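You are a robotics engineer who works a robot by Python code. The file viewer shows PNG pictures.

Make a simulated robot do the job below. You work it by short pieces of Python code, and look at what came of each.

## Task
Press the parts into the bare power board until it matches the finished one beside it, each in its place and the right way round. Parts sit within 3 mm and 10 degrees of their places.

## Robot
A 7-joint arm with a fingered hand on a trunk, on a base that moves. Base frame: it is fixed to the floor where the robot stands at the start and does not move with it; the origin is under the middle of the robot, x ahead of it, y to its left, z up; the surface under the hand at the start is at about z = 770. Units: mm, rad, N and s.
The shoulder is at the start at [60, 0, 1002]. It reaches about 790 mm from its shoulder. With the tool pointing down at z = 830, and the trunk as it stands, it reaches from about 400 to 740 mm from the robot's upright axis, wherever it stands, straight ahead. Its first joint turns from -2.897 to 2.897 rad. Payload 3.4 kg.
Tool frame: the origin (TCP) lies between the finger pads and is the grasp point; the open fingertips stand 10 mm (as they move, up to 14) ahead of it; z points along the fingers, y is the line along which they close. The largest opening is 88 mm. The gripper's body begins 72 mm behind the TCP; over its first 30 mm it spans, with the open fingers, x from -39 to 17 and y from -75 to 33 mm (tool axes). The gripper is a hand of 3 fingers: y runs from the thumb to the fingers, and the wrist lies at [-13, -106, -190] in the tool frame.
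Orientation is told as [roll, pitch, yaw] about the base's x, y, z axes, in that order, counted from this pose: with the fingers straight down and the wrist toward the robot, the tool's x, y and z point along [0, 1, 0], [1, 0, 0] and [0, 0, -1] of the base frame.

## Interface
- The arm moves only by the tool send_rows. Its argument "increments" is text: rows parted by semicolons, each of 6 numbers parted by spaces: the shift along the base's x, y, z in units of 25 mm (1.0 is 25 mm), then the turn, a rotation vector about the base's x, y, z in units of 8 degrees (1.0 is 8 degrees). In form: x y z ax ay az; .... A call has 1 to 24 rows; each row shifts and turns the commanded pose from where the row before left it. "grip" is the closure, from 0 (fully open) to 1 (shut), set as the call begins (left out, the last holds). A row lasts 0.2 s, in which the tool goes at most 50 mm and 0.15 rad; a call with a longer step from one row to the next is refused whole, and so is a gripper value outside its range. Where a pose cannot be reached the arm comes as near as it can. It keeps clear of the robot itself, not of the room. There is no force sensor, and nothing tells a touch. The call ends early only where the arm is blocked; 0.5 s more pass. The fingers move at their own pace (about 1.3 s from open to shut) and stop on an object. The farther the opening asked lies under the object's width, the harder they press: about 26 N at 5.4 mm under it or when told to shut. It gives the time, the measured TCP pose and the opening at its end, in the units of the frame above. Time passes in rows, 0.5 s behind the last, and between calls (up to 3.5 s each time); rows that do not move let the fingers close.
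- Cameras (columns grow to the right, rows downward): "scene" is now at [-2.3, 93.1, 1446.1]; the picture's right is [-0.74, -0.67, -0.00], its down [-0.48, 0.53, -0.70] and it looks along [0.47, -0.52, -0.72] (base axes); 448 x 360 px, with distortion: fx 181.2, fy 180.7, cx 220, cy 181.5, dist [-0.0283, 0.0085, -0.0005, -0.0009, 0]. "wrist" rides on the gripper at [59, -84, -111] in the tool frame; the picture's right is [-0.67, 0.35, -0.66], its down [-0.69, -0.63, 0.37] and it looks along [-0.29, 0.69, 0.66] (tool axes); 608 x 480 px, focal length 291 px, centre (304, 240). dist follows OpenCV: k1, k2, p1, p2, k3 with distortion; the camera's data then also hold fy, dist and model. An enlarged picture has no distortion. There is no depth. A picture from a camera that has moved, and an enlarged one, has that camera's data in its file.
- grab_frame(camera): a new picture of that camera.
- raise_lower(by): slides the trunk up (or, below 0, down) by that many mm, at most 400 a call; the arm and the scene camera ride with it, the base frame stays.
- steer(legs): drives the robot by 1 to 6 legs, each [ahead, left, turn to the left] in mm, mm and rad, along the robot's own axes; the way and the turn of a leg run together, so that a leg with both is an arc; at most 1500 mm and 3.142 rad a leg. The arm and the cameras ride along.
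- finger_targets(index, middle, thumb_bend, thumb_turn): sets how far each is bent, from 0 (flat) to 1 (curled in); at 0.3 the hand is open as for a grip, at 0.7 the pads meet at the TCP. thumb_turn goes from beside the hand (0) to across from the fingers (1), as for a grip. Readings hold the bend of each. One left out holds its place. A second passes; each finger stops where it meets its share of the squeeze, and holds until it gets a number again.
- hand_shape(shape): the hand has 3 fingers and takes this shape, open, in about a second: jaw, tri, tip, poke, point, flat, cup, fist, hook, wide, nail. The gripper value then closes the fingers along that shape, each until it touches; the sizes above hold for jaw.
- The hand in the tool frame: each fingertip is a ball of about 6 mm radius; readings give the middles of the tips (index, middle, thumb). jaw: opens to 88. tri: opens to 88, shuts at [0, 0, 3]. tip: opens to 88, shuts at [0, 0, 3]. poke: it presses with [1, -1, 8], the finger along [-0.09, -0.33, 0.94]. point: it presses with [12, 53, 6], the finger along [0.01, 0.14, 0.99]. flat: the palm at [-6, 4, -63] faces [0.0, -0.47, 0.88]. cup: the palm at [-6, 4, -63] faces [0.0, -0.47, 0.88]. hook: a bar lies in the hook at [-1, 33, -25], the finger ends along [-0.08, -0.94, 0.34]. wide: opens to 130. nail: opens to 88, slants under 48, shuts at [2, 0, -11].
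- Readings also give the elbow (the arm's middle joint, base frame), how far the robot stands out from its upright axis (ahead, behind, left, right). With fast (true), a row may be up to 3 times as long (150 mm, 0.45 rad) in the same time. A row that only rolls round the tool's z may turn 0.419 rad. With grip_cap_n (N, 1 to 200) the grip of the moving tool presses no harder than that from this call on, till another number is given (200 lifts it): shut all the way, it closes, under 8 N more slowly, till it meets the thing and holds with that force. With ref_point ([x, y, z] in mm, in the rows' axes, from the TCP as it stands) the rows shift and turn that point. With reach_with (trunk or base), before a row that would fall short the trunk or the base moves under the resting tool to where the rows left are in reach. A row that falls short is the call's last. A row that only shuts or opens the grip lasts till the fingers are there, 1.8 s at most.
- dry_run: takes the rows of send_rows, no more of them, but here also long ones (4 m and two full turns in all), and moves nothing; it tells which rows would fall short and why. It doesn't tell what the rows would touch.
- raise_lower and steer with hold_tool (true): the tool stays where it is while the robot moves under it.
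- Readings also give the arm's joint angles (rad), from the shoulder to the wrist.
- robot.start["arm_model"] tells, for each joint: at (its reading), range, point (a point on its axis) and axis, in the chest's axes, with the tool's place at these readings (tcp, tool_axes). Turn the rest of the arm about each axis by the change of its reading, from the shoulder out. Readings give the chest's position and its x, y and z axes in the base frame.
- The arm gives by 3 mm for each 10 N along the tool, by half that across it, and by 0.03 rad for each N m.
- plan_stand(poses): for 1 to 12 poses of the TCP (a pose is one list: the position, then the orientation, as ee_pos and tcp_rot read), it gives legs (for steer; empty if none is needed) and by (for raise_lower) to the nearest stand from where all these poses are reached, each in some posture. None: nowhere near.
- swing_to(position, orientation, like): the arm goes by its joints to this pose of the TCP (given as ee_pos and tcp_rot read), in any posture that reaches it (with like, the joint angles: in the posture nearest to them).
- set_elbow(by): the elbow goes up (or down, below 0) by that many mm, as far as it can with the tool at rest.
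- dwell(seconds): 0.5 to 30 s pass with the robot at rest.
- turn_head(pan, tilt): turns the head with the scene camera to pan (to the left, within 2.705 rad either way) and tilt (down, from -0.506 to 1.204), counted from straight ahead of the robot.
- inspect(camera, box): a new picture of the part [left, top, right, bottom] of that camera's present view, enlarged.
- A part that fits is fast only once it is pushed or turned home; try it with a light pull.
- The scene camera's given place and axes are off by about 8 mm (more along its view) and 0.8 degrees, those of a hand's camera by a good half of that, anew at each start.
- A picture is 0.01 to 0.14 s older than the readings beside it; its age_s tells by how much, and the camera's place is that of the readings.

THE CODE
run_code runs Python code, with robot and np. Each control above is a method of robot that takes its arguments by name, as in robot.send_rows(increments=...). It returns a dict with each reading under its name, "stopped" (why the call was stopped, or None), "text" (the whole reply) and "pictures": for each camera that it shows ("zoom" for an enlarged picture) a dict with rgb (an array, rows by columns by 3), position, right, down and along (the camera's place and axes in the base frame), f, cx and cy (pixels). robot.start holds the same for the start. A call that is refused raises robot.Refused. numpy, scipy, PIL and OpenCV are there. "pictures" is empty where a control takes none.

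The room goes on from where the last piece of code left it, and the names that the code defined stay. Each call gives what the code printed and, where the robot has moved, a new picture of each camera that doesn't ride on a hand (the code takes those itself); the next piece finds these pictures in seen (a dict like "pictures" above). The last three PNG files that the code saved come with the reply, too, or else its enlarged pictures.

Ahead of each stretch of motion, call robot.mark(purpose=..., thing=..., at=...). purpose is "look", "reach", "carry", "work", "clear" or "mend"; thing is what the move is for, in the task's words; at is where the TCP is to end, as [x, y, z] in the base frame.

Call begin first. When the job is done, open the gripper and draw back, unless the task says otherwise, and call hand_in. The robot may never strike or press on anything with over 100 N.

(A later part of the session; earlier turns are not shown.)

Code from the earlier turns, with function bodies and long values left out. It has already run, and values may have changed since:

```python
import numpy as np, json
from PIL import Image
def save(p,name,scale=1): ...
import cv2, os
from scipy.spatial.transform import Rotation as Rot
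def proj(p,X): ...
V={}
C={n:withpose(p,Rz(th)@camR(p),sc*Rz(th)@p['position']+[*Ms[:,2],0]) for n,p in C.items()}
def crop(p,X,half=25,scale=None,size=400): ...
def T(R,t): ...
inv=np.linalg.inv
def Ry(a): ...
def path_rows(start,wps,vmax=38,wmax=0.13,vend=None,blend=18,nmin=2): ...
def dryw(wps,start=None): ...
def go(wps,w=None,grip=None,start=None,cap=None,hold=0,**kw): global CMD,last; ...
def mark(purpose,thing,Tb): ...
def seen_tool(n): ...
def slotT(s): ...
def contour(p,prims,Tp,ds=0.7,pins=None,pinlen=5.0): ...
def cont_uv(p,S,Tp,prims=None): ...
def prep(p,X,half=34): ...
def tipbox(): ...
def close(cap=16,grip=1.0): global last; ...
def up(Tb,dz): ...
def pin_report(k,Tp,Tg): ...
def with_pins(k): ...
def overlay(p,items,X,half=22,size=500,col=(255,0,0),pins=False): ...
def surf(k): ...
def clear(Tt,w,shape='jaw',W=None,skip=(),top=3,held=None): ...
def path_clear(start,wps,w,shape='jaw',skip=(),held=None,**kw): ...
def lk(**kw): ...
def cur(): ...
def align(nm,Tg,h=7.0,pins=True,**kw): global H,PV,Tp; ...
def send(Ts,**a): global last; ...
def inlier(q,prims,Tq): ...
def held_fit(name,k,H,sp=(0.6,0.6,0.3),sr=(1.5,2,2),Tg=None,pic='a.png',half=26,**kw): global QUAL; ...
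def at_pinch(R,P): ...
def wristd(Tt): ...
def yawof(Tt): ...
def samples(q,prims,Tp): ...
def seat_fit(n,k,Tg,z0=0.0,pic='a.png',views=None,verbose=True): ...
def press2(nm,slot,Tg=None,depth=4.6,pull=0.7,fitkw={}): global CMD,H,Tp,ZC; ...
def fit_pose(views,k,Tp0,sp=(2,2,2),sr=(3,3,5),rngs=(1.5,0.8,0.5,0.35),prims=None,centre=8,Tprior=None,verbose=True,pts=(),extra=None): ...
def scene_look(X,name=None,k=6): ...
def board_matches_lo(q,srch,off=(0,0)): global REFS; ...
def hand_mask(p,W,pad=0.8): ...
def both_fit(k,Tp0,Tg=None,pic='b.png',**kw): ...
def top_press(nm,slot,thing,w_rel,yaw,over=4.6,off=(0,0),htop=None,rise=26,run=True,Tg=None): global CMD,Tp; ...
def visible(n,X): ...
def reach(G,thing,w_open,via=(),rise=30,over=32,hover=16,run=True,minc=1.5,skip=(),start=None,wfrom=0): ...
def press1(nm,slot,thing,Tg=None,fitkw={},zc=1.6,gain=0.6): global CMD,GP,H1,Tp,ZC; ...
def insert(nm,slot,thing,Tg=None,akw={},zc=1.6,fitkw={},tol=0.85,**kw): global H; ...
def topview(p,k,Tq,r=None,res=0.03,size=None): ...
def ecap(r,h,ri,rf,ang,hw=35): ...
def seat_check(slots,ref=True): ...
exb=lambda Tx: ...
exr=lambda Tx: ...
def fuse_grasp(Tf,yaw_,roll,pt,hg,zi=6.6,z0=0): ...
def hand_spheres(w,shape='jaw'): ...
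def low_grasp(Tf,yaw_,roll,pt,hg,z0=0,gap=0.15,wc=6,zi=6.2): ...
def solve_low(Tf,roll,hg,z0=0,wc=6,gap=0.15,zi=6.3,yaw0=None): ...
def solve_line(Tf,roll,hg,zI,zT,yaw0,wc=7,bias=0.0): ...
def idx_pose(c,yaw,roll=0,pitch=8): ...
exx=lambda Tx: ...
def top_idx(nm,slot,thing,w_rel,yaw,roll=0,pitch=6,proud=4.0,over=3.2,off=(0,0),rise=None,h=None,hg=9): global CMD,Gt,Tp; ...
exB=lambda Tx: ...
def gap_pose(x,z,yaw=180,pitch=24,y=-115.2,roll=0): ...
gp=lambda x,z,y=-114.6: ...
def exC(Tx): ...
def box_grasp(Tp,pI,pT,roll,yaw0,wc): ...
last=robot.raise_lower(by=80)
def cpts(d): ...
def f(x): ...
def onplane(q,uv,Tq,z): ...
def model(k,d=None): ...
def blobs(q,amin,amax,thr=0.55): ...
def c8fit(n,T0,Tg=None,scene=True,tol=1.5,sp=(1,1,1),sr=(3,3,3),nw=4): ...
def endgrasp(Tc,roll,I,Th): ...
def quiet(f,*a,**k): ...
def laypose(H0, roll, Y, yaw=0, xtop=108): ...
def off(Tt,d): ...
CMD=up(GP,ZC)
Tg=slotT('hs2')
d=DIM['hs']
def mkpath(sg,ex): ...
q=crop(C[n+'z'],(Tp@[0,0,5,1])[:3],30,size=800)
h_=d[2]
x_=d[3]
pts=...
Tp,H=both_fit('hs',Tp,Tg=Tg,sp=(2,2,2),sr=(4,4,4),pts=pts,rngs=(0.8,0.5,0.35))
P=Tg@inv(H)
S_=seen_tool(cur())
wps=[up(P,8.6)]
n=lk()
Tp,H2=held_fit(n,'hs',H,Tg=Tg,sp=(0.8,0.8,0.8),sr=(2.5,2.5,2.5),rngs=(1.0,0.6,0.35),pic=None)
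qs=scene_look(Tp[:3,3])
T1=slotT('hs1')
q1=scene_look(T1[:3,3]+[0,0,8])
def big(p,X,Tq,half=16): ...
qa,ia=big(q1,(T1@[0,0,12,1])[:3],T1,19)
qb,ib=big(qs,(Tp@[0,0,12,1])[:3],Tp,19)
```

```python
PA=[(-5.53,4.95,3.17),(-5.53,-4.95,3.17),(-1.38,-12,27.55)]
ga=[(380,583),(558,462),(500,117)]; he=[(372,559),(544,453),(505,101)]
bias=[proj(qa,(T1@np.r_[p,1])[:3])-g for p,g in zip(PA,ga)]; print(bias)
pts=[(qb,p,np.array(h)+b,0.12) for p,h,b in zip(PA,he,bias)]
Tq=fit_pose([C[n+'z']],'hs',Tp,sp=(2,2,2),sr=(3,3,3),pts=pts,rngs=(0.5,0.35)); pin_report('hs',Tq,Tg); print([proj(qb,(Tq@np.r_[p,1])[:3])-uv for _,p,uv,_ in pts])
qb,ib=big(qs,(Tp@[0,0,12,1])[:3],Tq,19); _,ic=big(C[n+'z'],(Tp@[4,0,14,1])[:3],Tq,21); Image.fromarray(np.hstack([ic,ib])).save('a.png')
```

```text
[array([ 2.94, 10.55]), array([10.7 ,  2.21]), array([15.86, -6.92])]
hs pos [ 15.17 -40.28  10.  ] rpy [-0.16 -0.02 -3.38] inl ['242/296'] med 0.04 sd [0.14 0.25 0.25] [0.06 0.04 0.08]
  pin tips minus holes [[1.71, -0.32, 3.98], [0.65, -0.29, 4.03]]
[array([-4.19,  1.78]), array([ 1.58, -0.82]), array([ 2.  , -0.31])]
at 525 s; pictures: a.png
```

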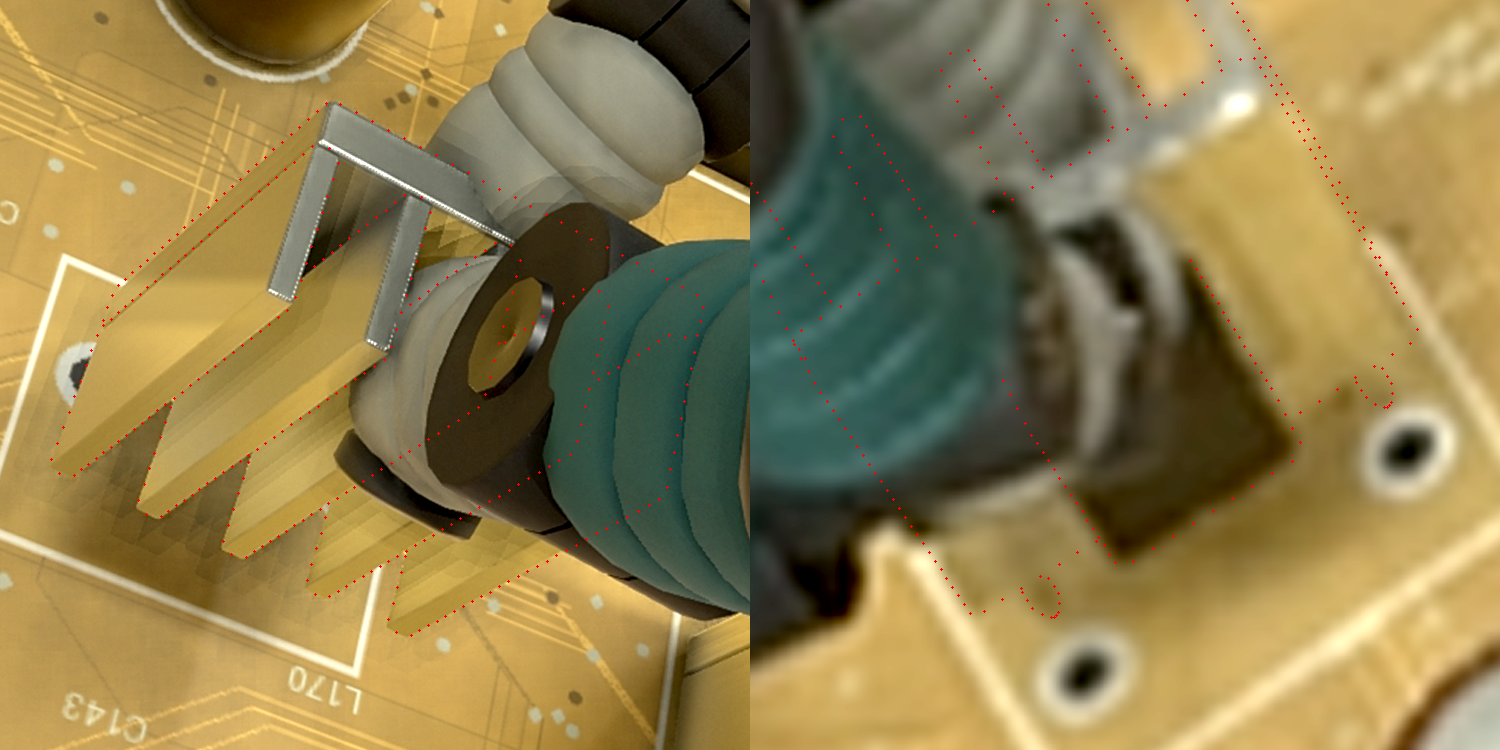

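```python
H=inv(seen_tool(n))@Tq
H2=align('hsB',Tg,h=7.3,sp=(0.4,0.4,0.12),sr=(0.8,0.8,2),rngs=(0.9,0.5,0.3)); n=cur(); print(inv(Tg)@Tp)
qs=scene_look(Tp[:3,3]); qb,ib=big(qs,(Tp@[0,0,12,1])[:3],Tp,19); _,ic=big(C[n+'z'],(Tp@[4,0,14,1])[:3],Tp,21); Image.fromarray(np.hstack([ic,ib])).save('a.png')
```

```text
t 525.8 stopped None | B [ 12.49 -38.71  34.72] rpy [  9.91   0.32 169.72] w 5.9 tips [[2.1, 2.1, 1.1], [-7.0, -2.7, -48.9], [-0.7, -9.5, 0.5]] q [0.344, 1.323, 0.831, 1.131, 2.534, -1.627, 0.801] trunk 1082.5
p193 n 268 26 0 [] err 0.13 sd [0.04 0.03 0.03] tool [ 12.24 -37.91  34.09] [  9.86   0.31 169.72] -read [-0.25  0.8  -0.63] [ 0.05 -0.   -0.  ]
hs pos [ 13.89 -40.53   7.33] rpy [-0.22 -0.32 -0.2 ] inl ['245/298'] med 0.05 sd [0.14 0.28 0.4 ] [0.1  0.07 0.12]
  quality 0.82 in-hand change [ 0.15 -0.09 -0.03] [ 0.01 -0.23 -0.18]
  pin tips minus holes [[-0.04, -0.55, 1.3], [-0.1, -0.55, 1.37]]
[[ 1.    0.   -0.01 -0.11]
 [-0.    1.    0.   -0.53]
 [ 0.01 -0.    1.    7.33]
 [ 0.    0.    0.    1.  ]]
scene matches 111 err 0.07935009175383524
at 526 s; pictures: scene, a.png
```

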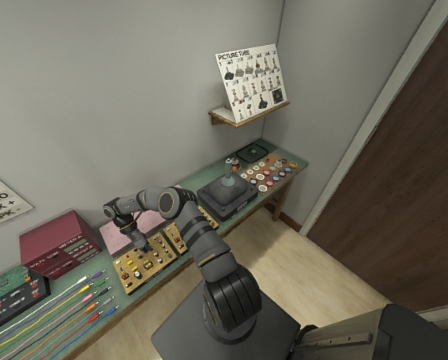

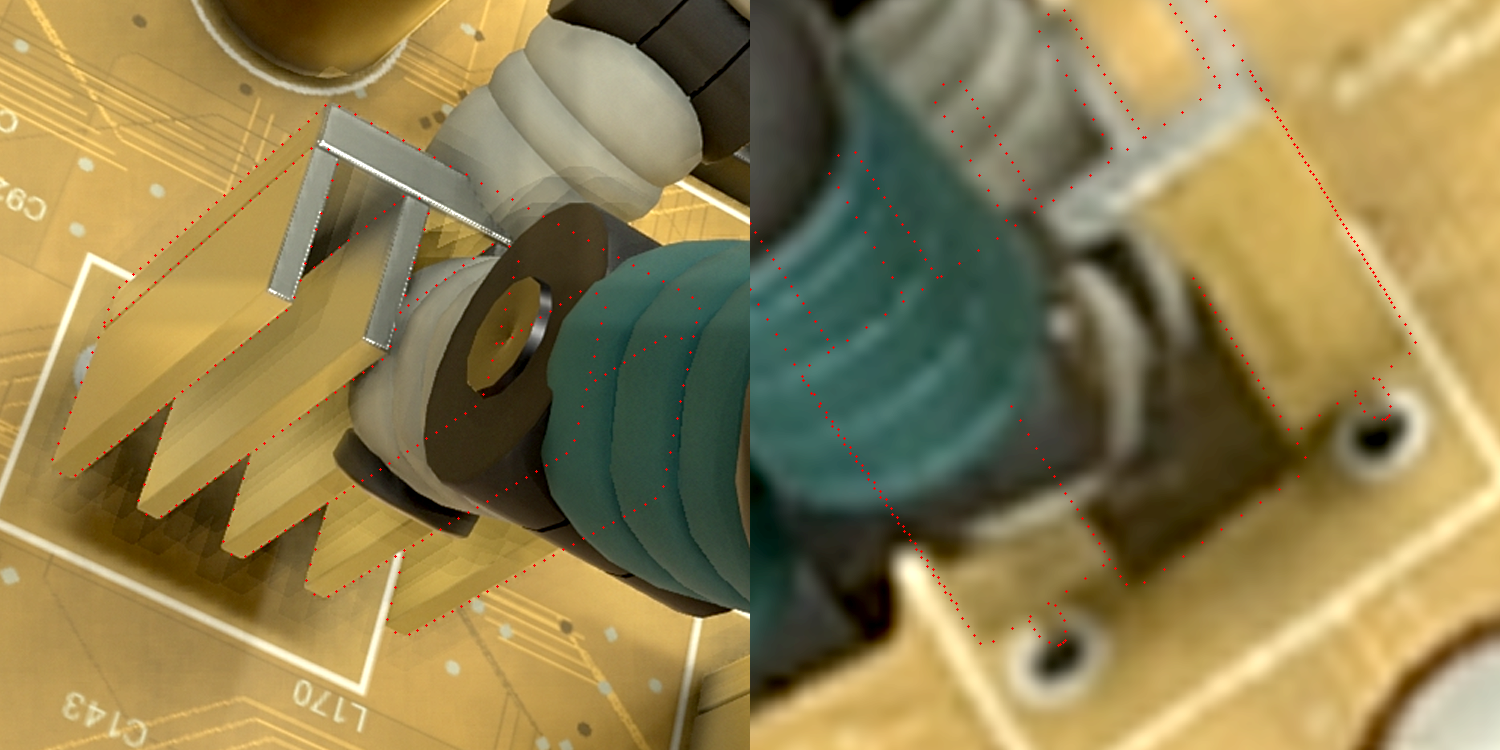

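```python
H=H2; ok=press1('hsB','hs2','second heat sink',gain=0.7,fitkw=dict(sp=(0.3,0.3,0.8),rngs=(1.2,0.7,0.4))); n=cur(); print(ok,(seen_tool(n)-CMD)[:3,3],inv(Tg)@Tp)
qs=scene_look(Tp[:3,3]); qb,ib=big(qs,(Tp@[0,0,12,1])[:3],Tp,19); _,ic=big(C[n+'z'],(Tp@[4,0,14,1])[:3],Tp,21); Image.fromarray(np.hstack([ic,ib])).save('a.png')
```

```text
t 527.0 stopped None | B [ 13.32 -38.01  29.92] rpy [  9.68  -0.08 169.83] w 5.7 tips [[2.1, 2.1, 1.1], [-7.0, -2.7, -48.9], [-0.7, -9.5, 0.5]] q [0.335, 1.339, 0.829, 1.112, 2.534, -1.632, 0.792] trunk 1082.5
p194 n 257 23 0 [] err 0.09 sd [0.05 0.03 0.03] tool [ 12.45 -37.05  30.48] [  9.7   -0.06 169.85] -read [-0.87  0.95  0.57] [-0.02 -0.02  0.01]
hs pos [ 13.82 -39.67   3.41] rpy [-0.49 -0.31  0.07] inl ['243/298'] med 0.04 sd [0.14 0.35 0.35] [0.18 0.13 0.35]
  quality 0.82 in-hand change [-0.13 -0.11 -0.3 ] [-0.49 -0.33  0.13]
  pin tips minus holes [[-0.16, 0.28, -2.67], [-0.14, 0.28, -2.52]]
True [0.04 0.57 2.11] [[ 1.   -0.   -0.01 -0.18]
 [ 0.    1.    0.01  0.33]
 [ 0.01 -0.01  1.    3.41]
 [ 0.    0.    0.    1.  ]]
scene matches 111 err 0.07286863636723385
at 527 s; pictures: scene, a.png
```

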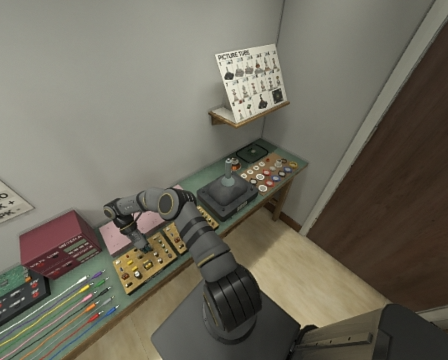

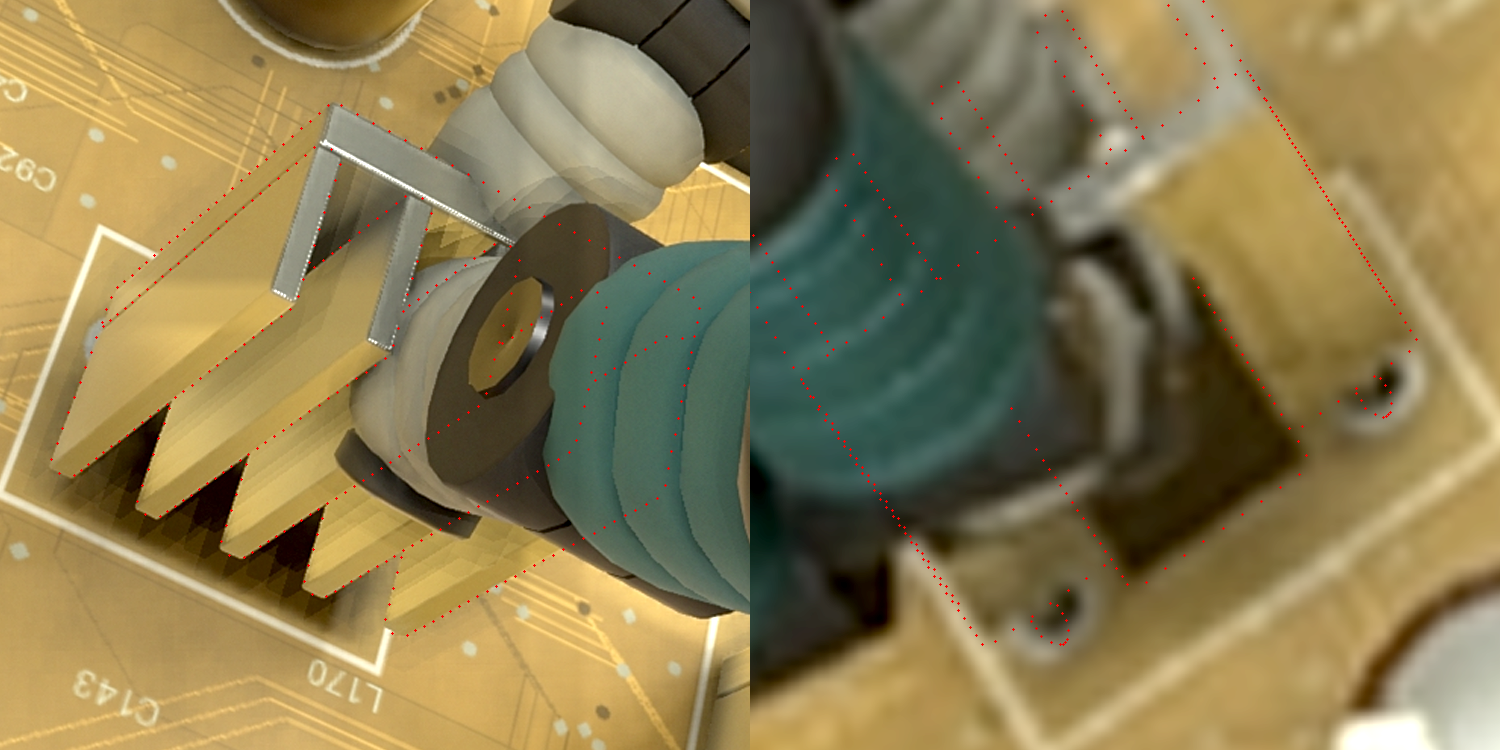

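```python
print(press2('hsB','hs2',depth=5.4,pull=0.8)); n=cur()
qs=scene_look(Tg[:3,3]); qb,ib=big(qs,(Tg@[0,0,12,1])[:3],Tg,19); _,ic=big(C[n+'z'],(Tg@[4,0,14,1])[:3],Tg,21); Image.fromarray(np.hstack([ic,ib])).save('a.png')
```

```text
t 529.0 stopped None | B [ 11.79 -37.88  26.72] rpy [  9.68  -0.08 169.83] w 5.9 tips [[2.1, 2.1, 1.1], [-7.0, -2.7, -48.9], [-0.7, -9.5, 0.5]] q [0.333, 1.347, 0.826, 1.11, 2.531, -1.627, 0.791] trunk 1082.4
p195 n 256 23 0 [] err 0.09 sd [0.04 0.03 0.03] tool [ 12.25 -37.01  26.76] [  9.7   -0.12 169.86] -read [0.46 0.87 0.05] [-0.01  0.03  0.03]
SEAT hs [0.   0.07 0.38] [-0.56 -0.17 -0.33] quality 0.70
hand below command 0.81
True
scene matches 110 err 0.0809486934125225
at 529 s; pictures: scene, a.png
```

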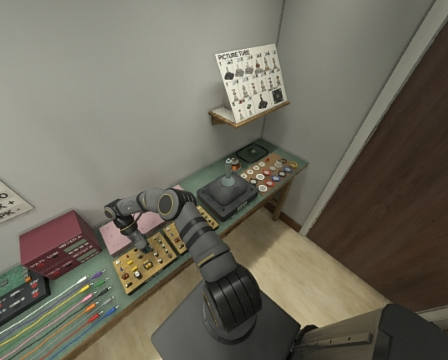

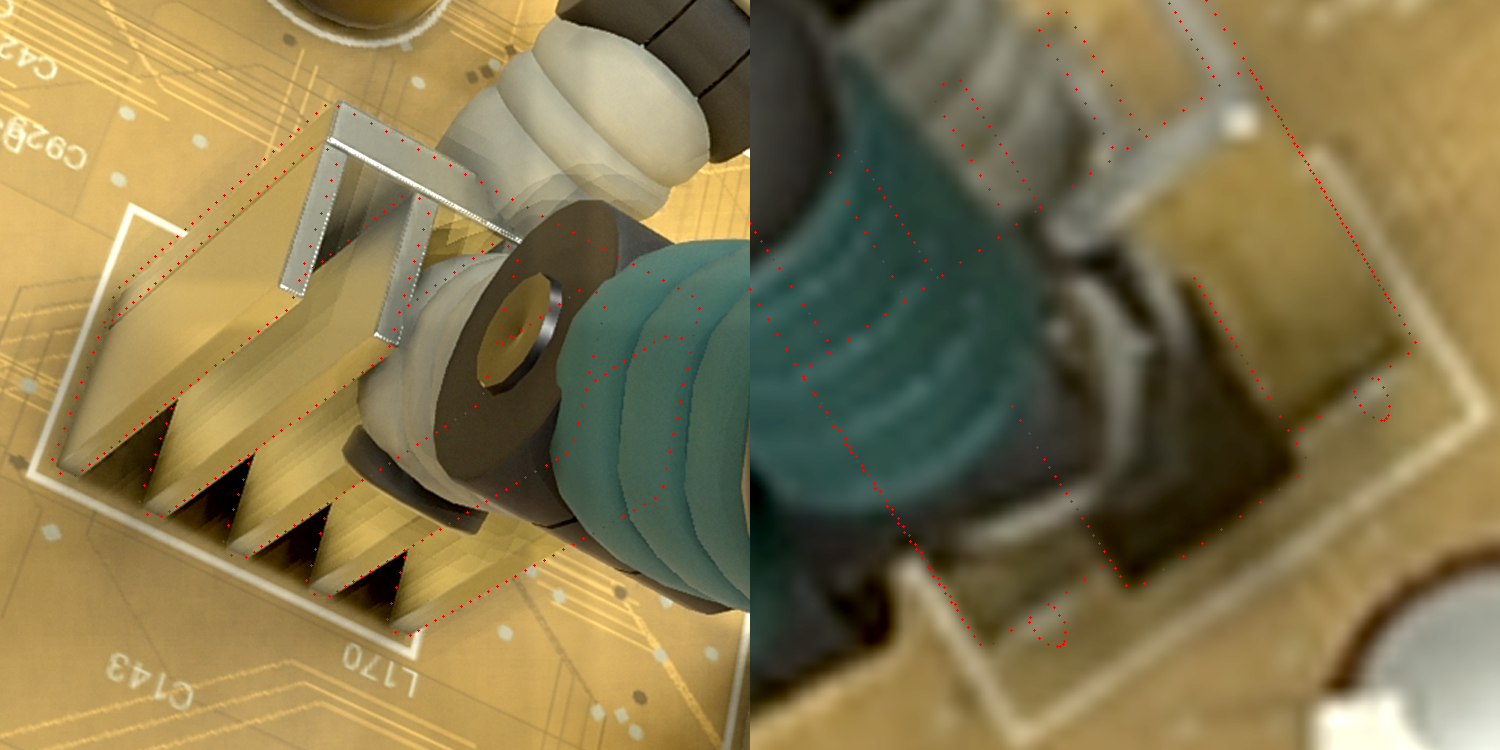

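```python
S_=seen_tool(cur()); print(clear(S_,23,'tip',skip=('hsB','board')))
mark('clear','second heat sink',up(S_,34)); send([CMD,S_,S_,S_,S_],grip=1-23/88); n=lk(k=2)
print(clear(seen_tool(n),last['gripper_width'],'tip')); Tq,ql=seat_fit(n,'hs',Tg,pic=None); save(overlay(C[n+'z'],[('hs',Tq)],(Tq@[4,0,16,1])[:3],half=28,size=800),'a.png')
```

```text
[(4.4, 'bB', 'idist'), (11.5, 'relay', 'nail'), (16.6, 'trafo', 'imid')]
t 530.5 stopped None | B [ 11.17 -35.13  27.82] rpy [  9.62  -0.2  169.83] w 23.3 tips [[0.2, 16.0, 3.4], [-6.2, -2.8, -42.5], [0.3, -16.6, 1.6]] q [0.335, 1.346, 0.827, 1.115, 2.534, -1.625, 0.794] trunk 1082.5
p196 n 251 20 0 [] err 0.08 sd [0.05 0.03 0.03] tool [ 10.22 -35.03  27.06] [  9.58  -0.24 169.85] -read [-0.95  0.1  -0.76] [0.06 0.03 0.01]
[(-3.5, 'hsB', 'tdist'), (4.4, 'bB', 'idist'), (13.2, 'relay', 'tIP')]
SEAT hs [0.03 0.03 0.92] [-0.26  0.23  1.2 ] quality 0.31
at 530 s; pictures: scene, a.png
```

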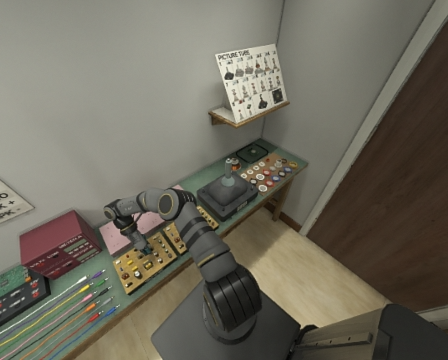

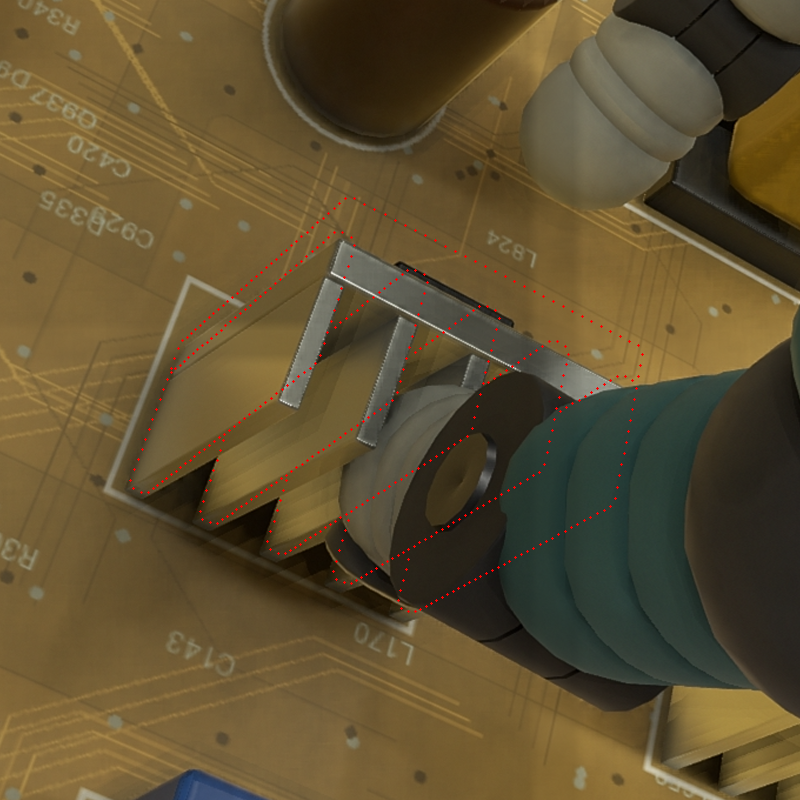

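```python
q=crop(C[n+'z'],(Tq@[4,0,16,1])[:3],28,size=800)
pts=[(q,(-d[0],-12,h_),(341,240),0.2),(q,(d[0],-12,h_),(331,272),0.2),(q,(x_,-12,h_),(280,401),0.2),(q,(x_,-10.56,h_),(298,407),0.2),(q,(x_,-6.36,h_),(357,439),0.2),(q,(x_,-4.92,h_),(375,446),0.2),(q,(x_,-12,0),(129,487),0.2)]
Tp=fit_pose([C[n+'z']],'hs',Tg,sp=(0.4,0.4,3),sr=(8,8,2),pts=pts,rngs=(0.5,0.3),centre=0); H=inv(seen_tool(n))@Tp; print(inv(Tg)@Tp,[(inv(H)@np.r_[t,1])[:3] for t in V[n]['tips']])
qs=scene_look(Tg[:3,3]); qb,ib=big(qs,(Tg@[3,0,16,1])[:3],Tp,24); _,ic=big(C[n+'z'],(Tg@[6,0,18,1])[:3],Tp,21); Image.fromarray(np.hstack([ic,ib])).save('a.png'); print(last['text'])
```

```text
hs pos [ 13.99 -39.47   0.56] rpy [-0.35  6.68 -0.07] inl ['233/274'] med 0.06 sd [0.17 0.28 0.29] [0.18 0.14 0.46]
[[ 0.99  0.    0.12 -0.01]
 [-0.    1.    0.01  0.53]
 [-0.12 -0.01  0.99  0.56]
 [ 0.    0.    0.    1.  ]] [array([-22.25,   6.36,  20.84]), array([-6.39, 16.49, 67.18]), array([ 9.48,  0.82, 26.19])]
scene matches 106 err 0.07909281798503559
clock: 530.5
ee_pos: [354.5, -132.0, 797.2]
tcp_rot: [0.168, -0.004, 2.849]
gripper_width: 23.3
shape: tip
bend: [0.6, 0.96, 0.6, 1.0]
fingertips: [[0.2, 16.0, 3.4], [-6.2, -2.8, -42.5], [0.3, -16.6, 1.6]]
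joint angles: [0.335, 1.346, 0.827, 1.115, 2.534, -1.625, 0.794]
elbow: [213.7, -241.3, 1118.7]
joints allow a turn about the tool's z of: [2.269, -6.283]
trunk travel left (down, up): [-555.0, 35.0]
robot x, y, heading: [-101.8, -179.5, 0.004]
stands out: [626.0, 265.0, 270.0, 270.0]
chest position: [-98.5, -177.8, 1082.5]
chest axes: [[1.0, 0.004, 0.0003], [-0.004, 1.0, -0.0006], [-0.0003, 0.0006, 1.0]]
head pan, tilt: [-0.84, 0.801]
at 530 s; pictures: a.png
```

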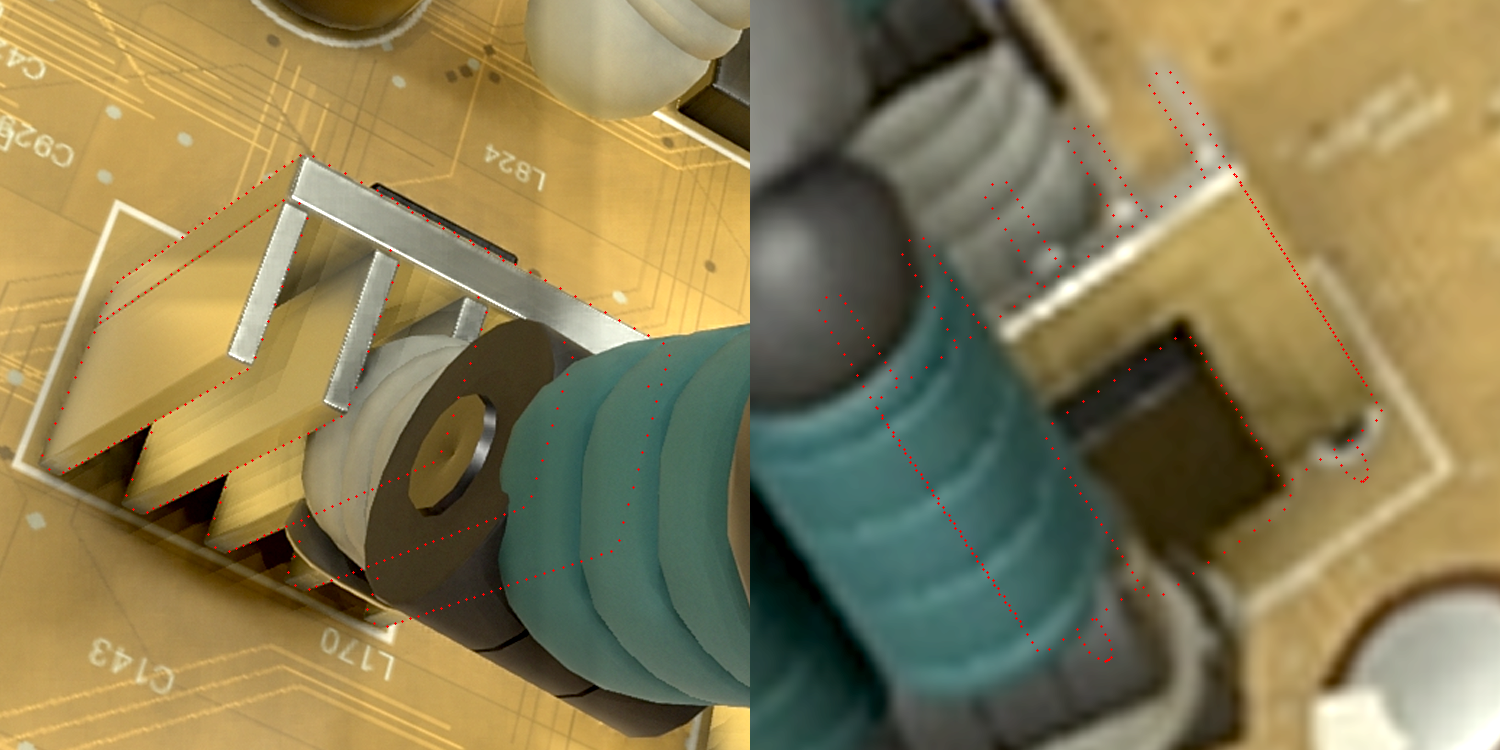

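```python
n=lk(k=2); Tp2=fit_pose([C[n+'z']],'hs',Tp,sp=(0.4,0.4,1),sr=(3,3,2),rngs=(0.8,0.5,0.3),centre=0); Sn=seen_tool(n)
print(S_[:3,3],Sn[:3,3],(Sn@np.r_[V[n]['tips'][2],1])[:3])
# candidate lever motion about the index ball
Sc=S_.copy(); Ib=np.array([1.5,4.0,2.5]); Tb_=np.array([-0.3,-9.5,1.0]); print((Sc@np.r_[Ib,1])[:3]-Tg[:3,3],(Sc@np.r_[Tb_,1])[:3]-Tg[:3,3])
piv=Tg[:3,3]+[-5,0,24.5]
for a in (0,10,20,30,38):
    Ra=Ry(np.radians(-a)); Ta=T(Ra@Sc[:3,:3],piv+Ra@(Sc[:3,3]-piv)); print(a,wristd(Ta),(Ta@np.r_[Tb_,1])[:3]-Tg[:3,3],clear(Ta,4,'tip',skip=('hsB',),top=3),clear(Ta,14,'tip',skip=('hsB',),top=2))
print(dryw([Ta,up(Ta,30)],start=Sc))
```

```text
p197 n 252 20 0 [] err 0.09 sd [0.04 0.03 0.03] tool [ 10.22 -35.03  27.06] [  9.58  -0.24 169.85] -read [-0.96  0.1  -0.76] [0.06 0.03 0.01]
hs pos [ 14.19 -39.65   0.9 ] rpy [-0.34  6.77  0.19] inl ['231/275'] med 0.05 sd [0.19 0.35 0.32] [0.19 0.16 0.51]
[ 12.25 -37.01  26.76] [ 10.22 -35.03  27.06] [ 26.45 -38.51  25.46]
[-6.03  1.83 24.56] [ 7.62  1.45 25.71]
0 521 [ 7.62  1.45 25.71] [(6.5, 'bB', 'imid'), (15.3, 'board', 'nail'), (16.7, 'relay', 'tIP')] [(6.2, 'bB', 'idist'), (14.0, 'relay', 'tIP')]
10 485 [ 7.22  1.45 27.88] [(3.8, 'bB', 'imid'), (17.0, 'board', 'itip'), (17.1, 'trafo', 'imid')] [(3.2, 'bB', 'imid'), (15.4, 'relay', 'nail')]
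20 448 [ 6.45  1.45 29.95] [(1.9, 'bB', 'imid'), (12.7, 'trafo', 'mcurl'), (16.3, 'board', 'itip')] [(0.9, 'bB', 'imid'), (12.4, 'trafo', 'imid')]
30 411 [ 5.33  1.45 31.86] [(0.5, 'bB', 'imid'), (6.3, 'trafo', 'mcurl'), (15.7, 'board', 'itip')] [(-0.0, 'bB', 'imid'), (6.3, 'trafo', 'mcurl')]
38 383 [ 4.2   1.45 33.22] [(-0.3, 'bB', 'imid'), (1.1, 'trafo', 'mcurl'), (14.0, 'board', 'imid')] [(-0.4, 'bB', 'imid'), (1.1, 'trafo', 'mcurl')]
every row is in reach
at 530 s; pictures: scene, 3535_zoom.png, 3536_zoom.png, 3537_zoom.png
```

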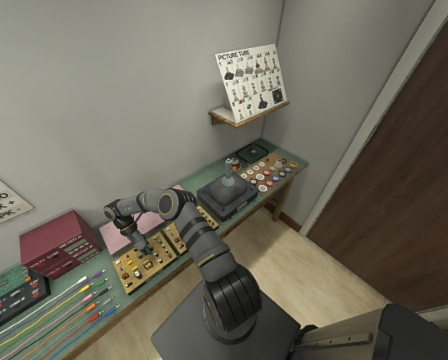

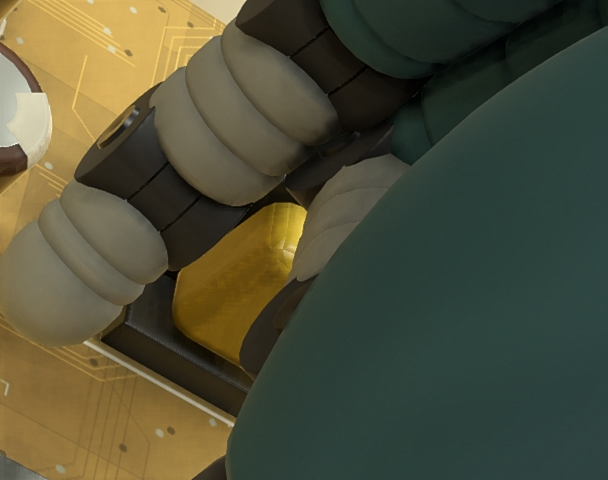

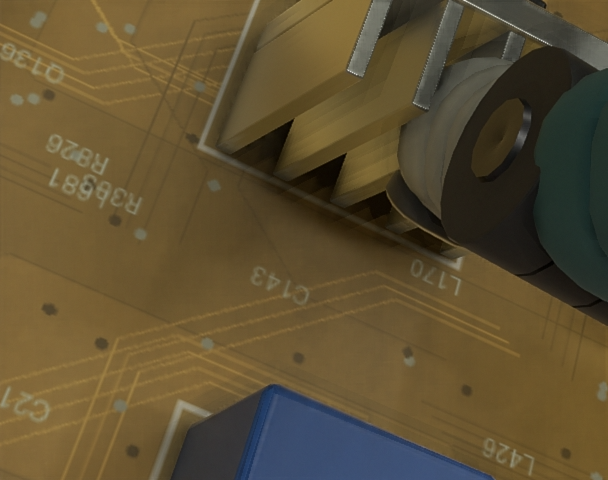

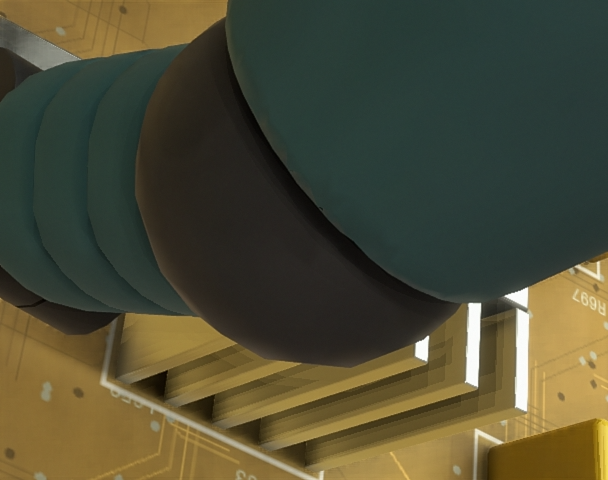

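```python
mark('mend','second heat sink',S_); CMD=S_.copy()
close(9); n=lk(k=2); Sn=seen_tool(n)
def hsfit(n,T0):
    best=None
    for a in (0,-3,3,6,-6):
        Tq=fit_pose([C[n+'z']],'hs',T0@T(Ry(np.radians(a)),[0,0,0]),Tprior=Tg,sp=(0.3,0.4,1.5),sr=(4,8,2),rngs=(1.0,0.6,0.35),centre=0,verbose=False)
        ql=inlier(prep(C[n+'z'],(Tq@[0,0,12,1])[:3]),model('hs'),Tq)
        if best is None or ql>best[0]+0.02: best=(ql,Tq)
    ql,Tq=best; e=inv(Tg)@Tq; Hh=inv(Tq)@seen_tool(n)
    print('q %.2f'%ql,'part',e[:3,3],Rot.from_matrix(e[:3,:3]).as_rotvec(degrees=True),'index',(Hh@np.r_[V[n]['tips'][0],1])[:3],'thumb',(Hh@np.r_[V[n]['tips'][2],1])[:3],'hand-cmd',(seen_tool(n)-CMD)[:3,3])
    qs=scene_look(Tg[:3,3]); qb,ib=big(qs,(Tg@[0,0,18,1])[:3],Tq,28); _,ic=big(C[n+'z'],(Tg@[3,0,20,1])[:3],Tq,24); Image.fromarray(np.hstack([ic,ib])).save('a.png'); return Tq
Tp=hsfit(n,Tg)
```

```text
t 532.8 stopped None | B [ 11.95 -36.65  29.52] rpy [  9.62   0.03 169.72] w 0.3 tips [[6.1, 2.9, 3.3], [-7.2, -3.2, -45.8], [-0.5, -10.9, 2.8]] q [0.335, 1.342, 0.829, 1.114, 2.534, -1.627, 0.796] trunk 1082.5
p198 n 252 22 0 [] err 0.10 sd [0.05 0.03 0.03] tool [ 11.58 -35.56  28.49] [  9.6   -0.07 169.74] -read [-0.38  1.1  -1.03] [0.04 0.09 0.02]
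q 0.77 part [-0.2   0.22  0.69] [-0.58 -0.54  0.47] index [-6.02 -1.93 25.6 ] thumb [ 8.76  1.98 24.88] hand-cmd [-0.67  1.45  1.72]
scene matches 107 err 0.07972098685577747
at 533 s; pictures: scene, a.png
```

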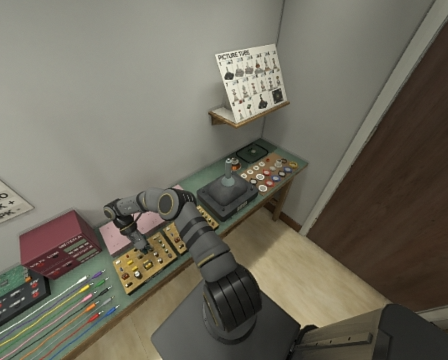

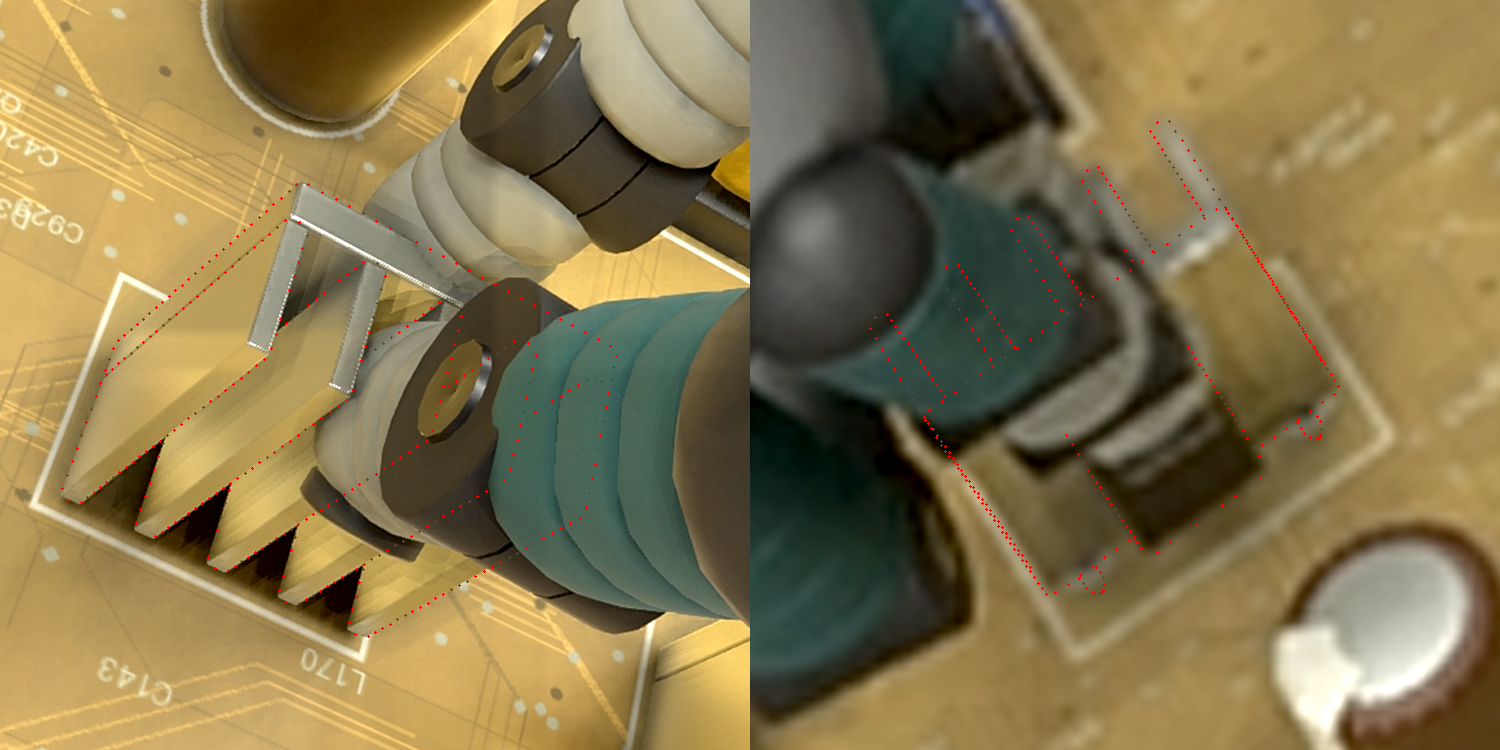

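```python
for z in (26,22.3,19,16):
    Tt=T(S_[:3,:3],[13.3,-34.8,z]); print(z,clear(Tt,23,'tip',skip=('hsB',),top=4))
    P_,R_,N_=hand_spheres(23,'tip'); Pp=(P_@Tt[:3,:3].T+Tt[:3,3]-Tg[:3,3]); dd=surf('hs')[1].query(Pp)[0]-R_; seen_={}
    for i in np.argsort(dd): seen_.setdefault(N_[i],round(float(dd[i]),1))
    print('    ',list(seen_.items())[:7],(Tt@[0.3,-16.8,1.8,1])[:3]-Tg[:3,3])
```

```text
26 [(6.3, 'bB', 'idist'), (10.3, 'relay', 'tdist'), (14.6, 'board', 'nail'), (15.9, 'trafo', 'imid')]
     [('tdist', -0.6), ('ttip', -0.3), ('tIP', 4.0), ('itip', 7.3), ('idist', 7.3), ('nail', 8.5), ('tprox', 11.7)] [15.73  1.65 24.24]
22.3 [(5.1, 'bB', 'imid'), (7.7, 'relay', 'tIP'), (10.9, 'board', 'nail'), (14.8, 'hsA', 'mcurl')]
     [('tdist', -0.6), ('ttip', -0.3), ('tIP', 3.3), ('itip', 6.7), ('idist', 6.7), ('nail', 8.5), ('tprox', 9.8)] [15.73  1.65 20.54]
19 [(3.7, 'bB', 'imid'), (5.4, 'relay', 'tIP'), (7.6, 'board', 'nail'), (12.7, 'hsA', 'mcurl')]
     [('tdist', -0.6), ('ttip', -0.3), ('tIP', 3.3), ('itip', 6.7), ('idist', 6.7), ('mcurl', 7.9), ('nail', 8.5)] [15.73  1.65 17.24]
16 [(3.2, 'bB', 'imid'), (3.6, 'relay', 'tIP'), (4.6, 'board', 'nail'), (11.2, 'hsA', 'mcurl')]
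     [('tdist', -0.6), ('ttip', -0.3), ('tIP', 3.3), ('mcurl', 5.8), ('itip', 6.7), ('idist', 6.7), ('tprox', 7.9)] [15.73  1.65 14.24]
at 533 s; pictures: none, as the robot has not moved
```

```python
T2=T(S_[:3,:3],[13.3,-34.8,22.3]); mark('mend','second heat sink',T2)
seq=[T(S_[:3,:3],CMD[:3,3]+(T2[:3,3]-CMD[:3,3])*s) for s in (0,0.35,0.7,1,1,1,1)]
send(seq,grip=1-23/88,grip_cap_n=24); CMD=T2.copy(); n=lk(k=2); Tp=hsfit(n,Tg@T(Ry(np.radians(3)),[0,0,0]))
```

```text
t 534.7 stopped None | B [ 12.75 -35.66  21.62] rpy [  9.68   0.03 169.83] w 26.5 tips [[0.1, 17.6, 3.6], [-7.0, -3.2, -40.4], [-0.8, -25.3, 2.9]] q [0.323, 1.361, 0.824, 1.093, 2.529, -1.623, 0.791] trunk 1082.4
p199 n 237 21 0 [] err 0.09 sd [0.04 0.03 0.03] tool [ 12.98 -34.24  22.34] [  9.64  -0.05 169.76] -read [0.23 1.41 0.72] [ 0.05  0.07 -0.07]
q 0.68 part [ 0.17  0.11 -0.49] [0.11 0.56 0.11] index [-18.81   8.16  19.11] thumb [23.57  1.44 20.04] hand-cmd [-0.32  0.56  0.04]
scene matches 100 err 0.0861477084529409
at 535 s; pictures: scene, a.png
```

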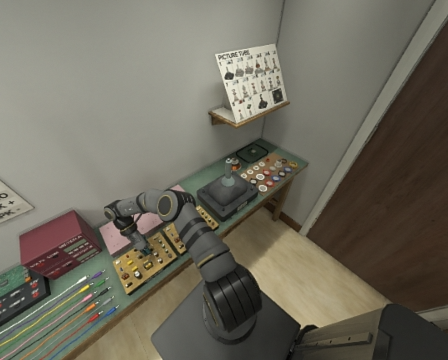

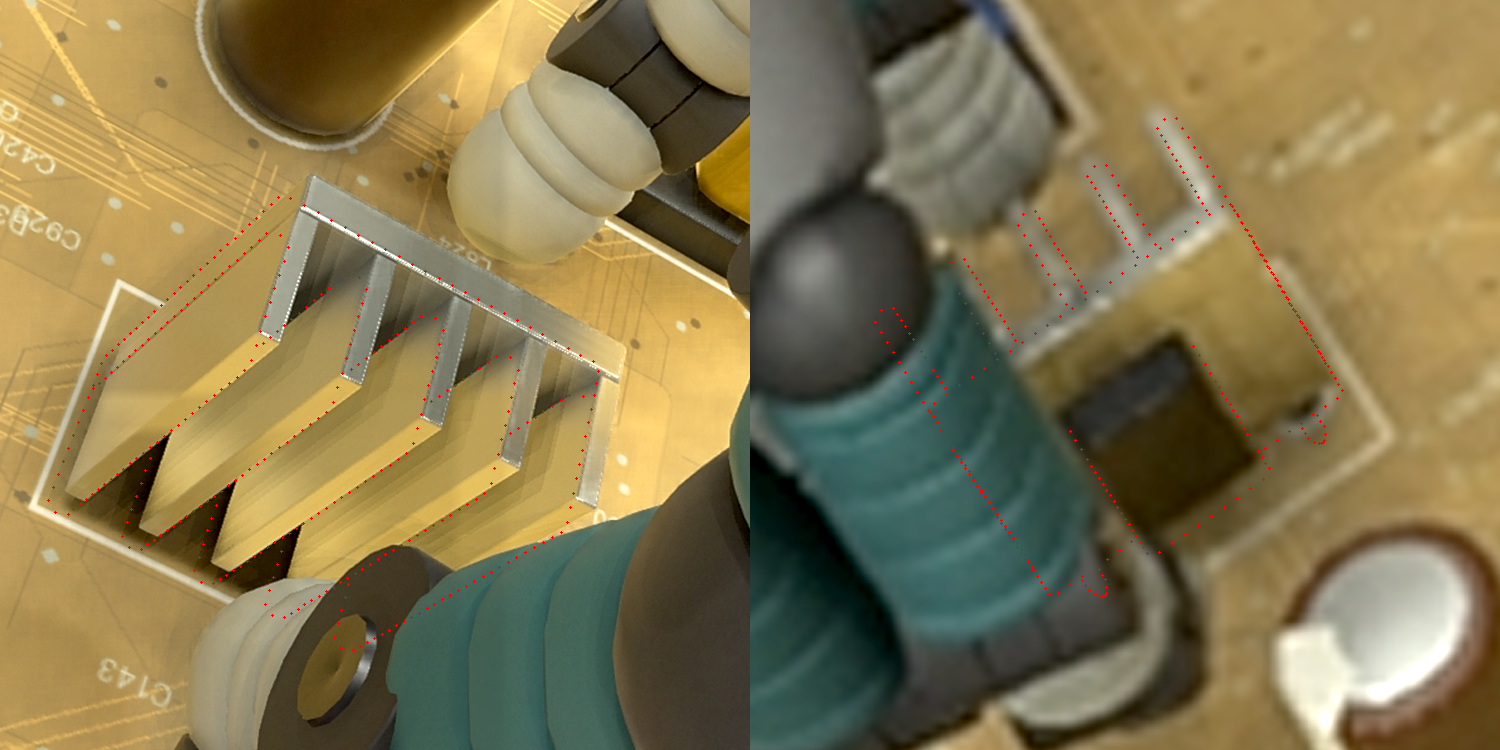

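```python
Tp=hsfit(n,up(Tg,1.4))
Sn=seen_tool(n)
for yaw,pitch in ((170,8),(170,12),(178,10)):
    Gt=idx_pose((Tg@[0.2,0,27.55,1])[:3],yaw,5,pitch); P_,R_,N_=hand_spheres(0,'tip'); Pp=(P_@Gt[:3,:3].T+Gt[:3,3]-Tg[:3,3]); dd=surf('hs')[1].query(Pp)[0]-R_; seen_={}
    for i in np.argsort(dd): seen_.setdefault(N_[i],round(float(dd[i]),1))
    print(yaw,pitch,wristd(Gt),list(seen_.items())[:6],clear(up(Gt,-3),0,'tip',skip=('hsB',)))
print(clear(Sn,34,'tip'))
```

```text
q 0.85 part [-0.14  0.25  1.7 ] [-0.73 -0.44  0.12] index [-18.18   7.77  17.36] thumb [24.2   1.03 17.46] hand-cmd [-0.32  0.56  0.04]
scene matches 102 err 0.08514674433047718
170 8 491 [('itip', -0.5), ('idist', -0.5), ('tdist', 0.6), ('ttip', 0.9), ('nail', 3.2), ('tIP', 9.7)] [(11.3, 'bB', 'imid'), (18.3, 'relay', 'nail'), (24.0, 'board', 'itip')]
170 12 477 [('itip', -0.7), ('idist', -0.7), ('tdist', 1.3), ('ttip', 1.6), ('nail', 3.9), ('tIP', 10.5)] [(10.1, 'bB', 'imid'), (18.6, 'relay', 'nail'), (23.9, 'board', 'itip')]
178 10 483 [('itip', -0.6), ('idist', -0.6), ('tdist', 1.0), ('ttip', 1.3), ('nail', 4.1), ('tIP', 10.1)] [(9.6, 'bB', 'imid'), (18.8, 'relay', 'nail'), (24.0, 'board', 'itip')]
[(4.1, 'relay', 'tdist'), (4.3, 'bB', 'idist'), (4.4, 'hsB', 'tdist')]
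at 535 s; pictures: a.png
```

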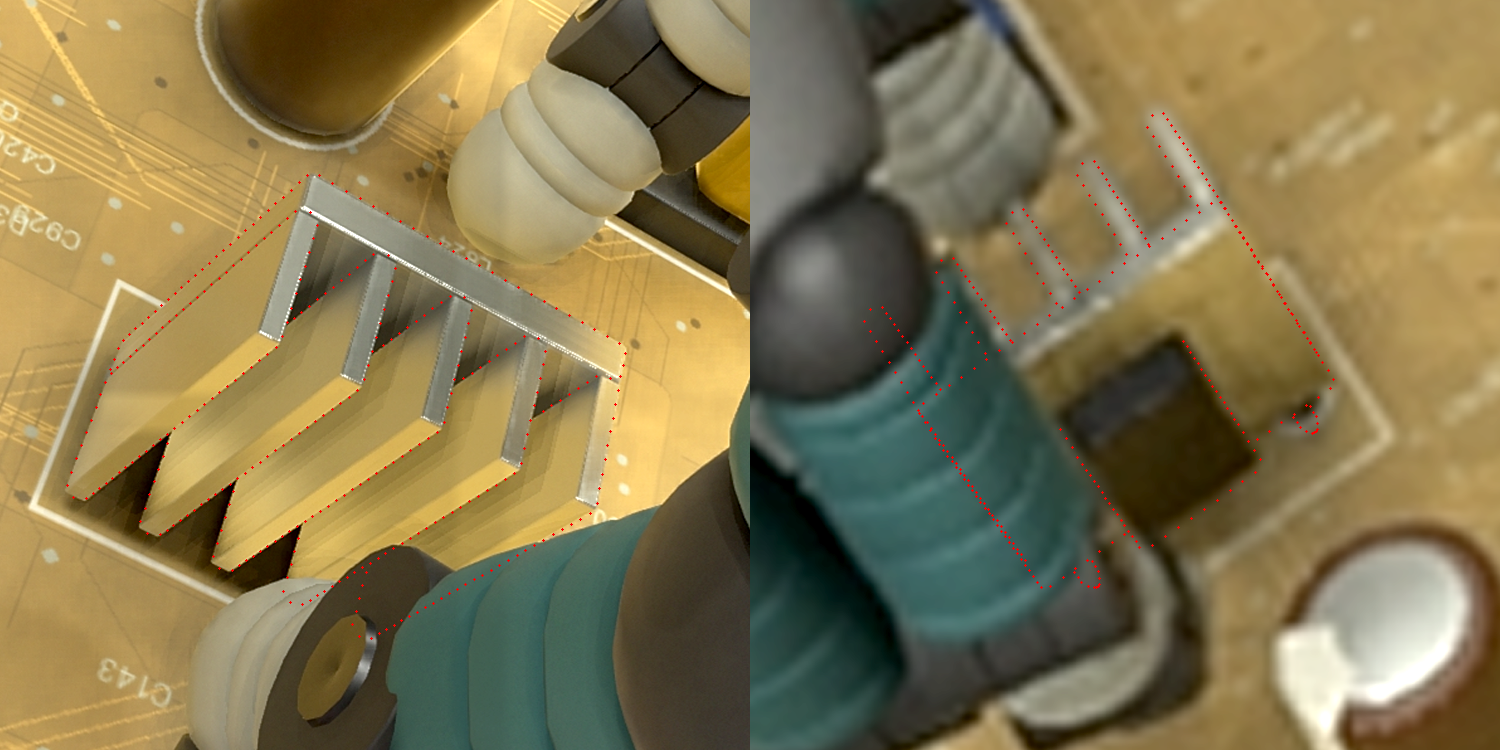

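```python
c=(Tg@[0.2,0,27.55,1])[:3]; Gt=idx_pose(c,172,5,11); base=Sn
wps=[up(base,24),up(Gt,13),up(Gt,6.5)]
print(path_clear(base,wps[:1],30,'tip'),dryw(wps+[up(Gt,-4)],start=base))
mark('mend','second heat sink (top)',Gt)
Ts=path_rows(base,wps,blend=5,vmax=14,wmax=0.08); j=next(i for i,t in enumerate(Ts) if t[2,3]-base[2,3]>19); print(len(Ts),j)
send(Ts[:j+1]); rest=Ts[j:]; rest=rest+[rest[-1]]*max(0,5-len(rest)); send(rest,grip=1.0,grip_cap_n=5); CMD=Ts[-1]; n=lk(k=2)
Tp=hsfit(n,up(Tg,1.6))
```

```text
[(2.5, 'hsB', 'tdist'), (5.4, 'bB', 'idist'), (7.3, 'relay', 'nail'), (14.3, 'trafo', 'imid')] every row is in reach
8 3
t 535.9 stopped None | B [ 12.7  -34.45  46.22] rpy [  8.94   1.69 170.35] w 20.1 tips [[0.1, 17.6, 3.6], [-7.0, -3.2, -40.4], [-0.3, -18.1, 2.8]] q [0.36, 1.281, 0.85, 1.176, 2.538, -1.613, 0.805] trunk 1082.4
t 537.9 stopped None | B [ 17.89 -37.58  43.42] rpy [  4.99  10.8  173.16] w 0.0 tips [[1.2, 3.9, 2.8], [-6.8, -1.9, -47.9], [-0.7, -3.8, 2.7]] q [0.468, 1.192, 0.899, 1.403, 2.44, -1.407, 0.81] trunk 1082.8
p200 n 310 32 0 [] err 0.08 sd [0.06 0.04 0.03] tool [ 17.47 -38.04  43.17] [  5.13  10.8  173.24] -read [-0.42 -0.47 -0.25] [-0.14  0.02  0.05]
q 0.84 part [-0.27  0.33  1.29] [-0.75 -0.5   0.19] index [ 0.61  0.08 38.51] thumb [ 8.37  1.03 39.83] hand-cmd [-0.1   0.38 -0.28]
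scene matches 121 err 0.07755390456566631
at 538 s; pictures: scene, a.png
```

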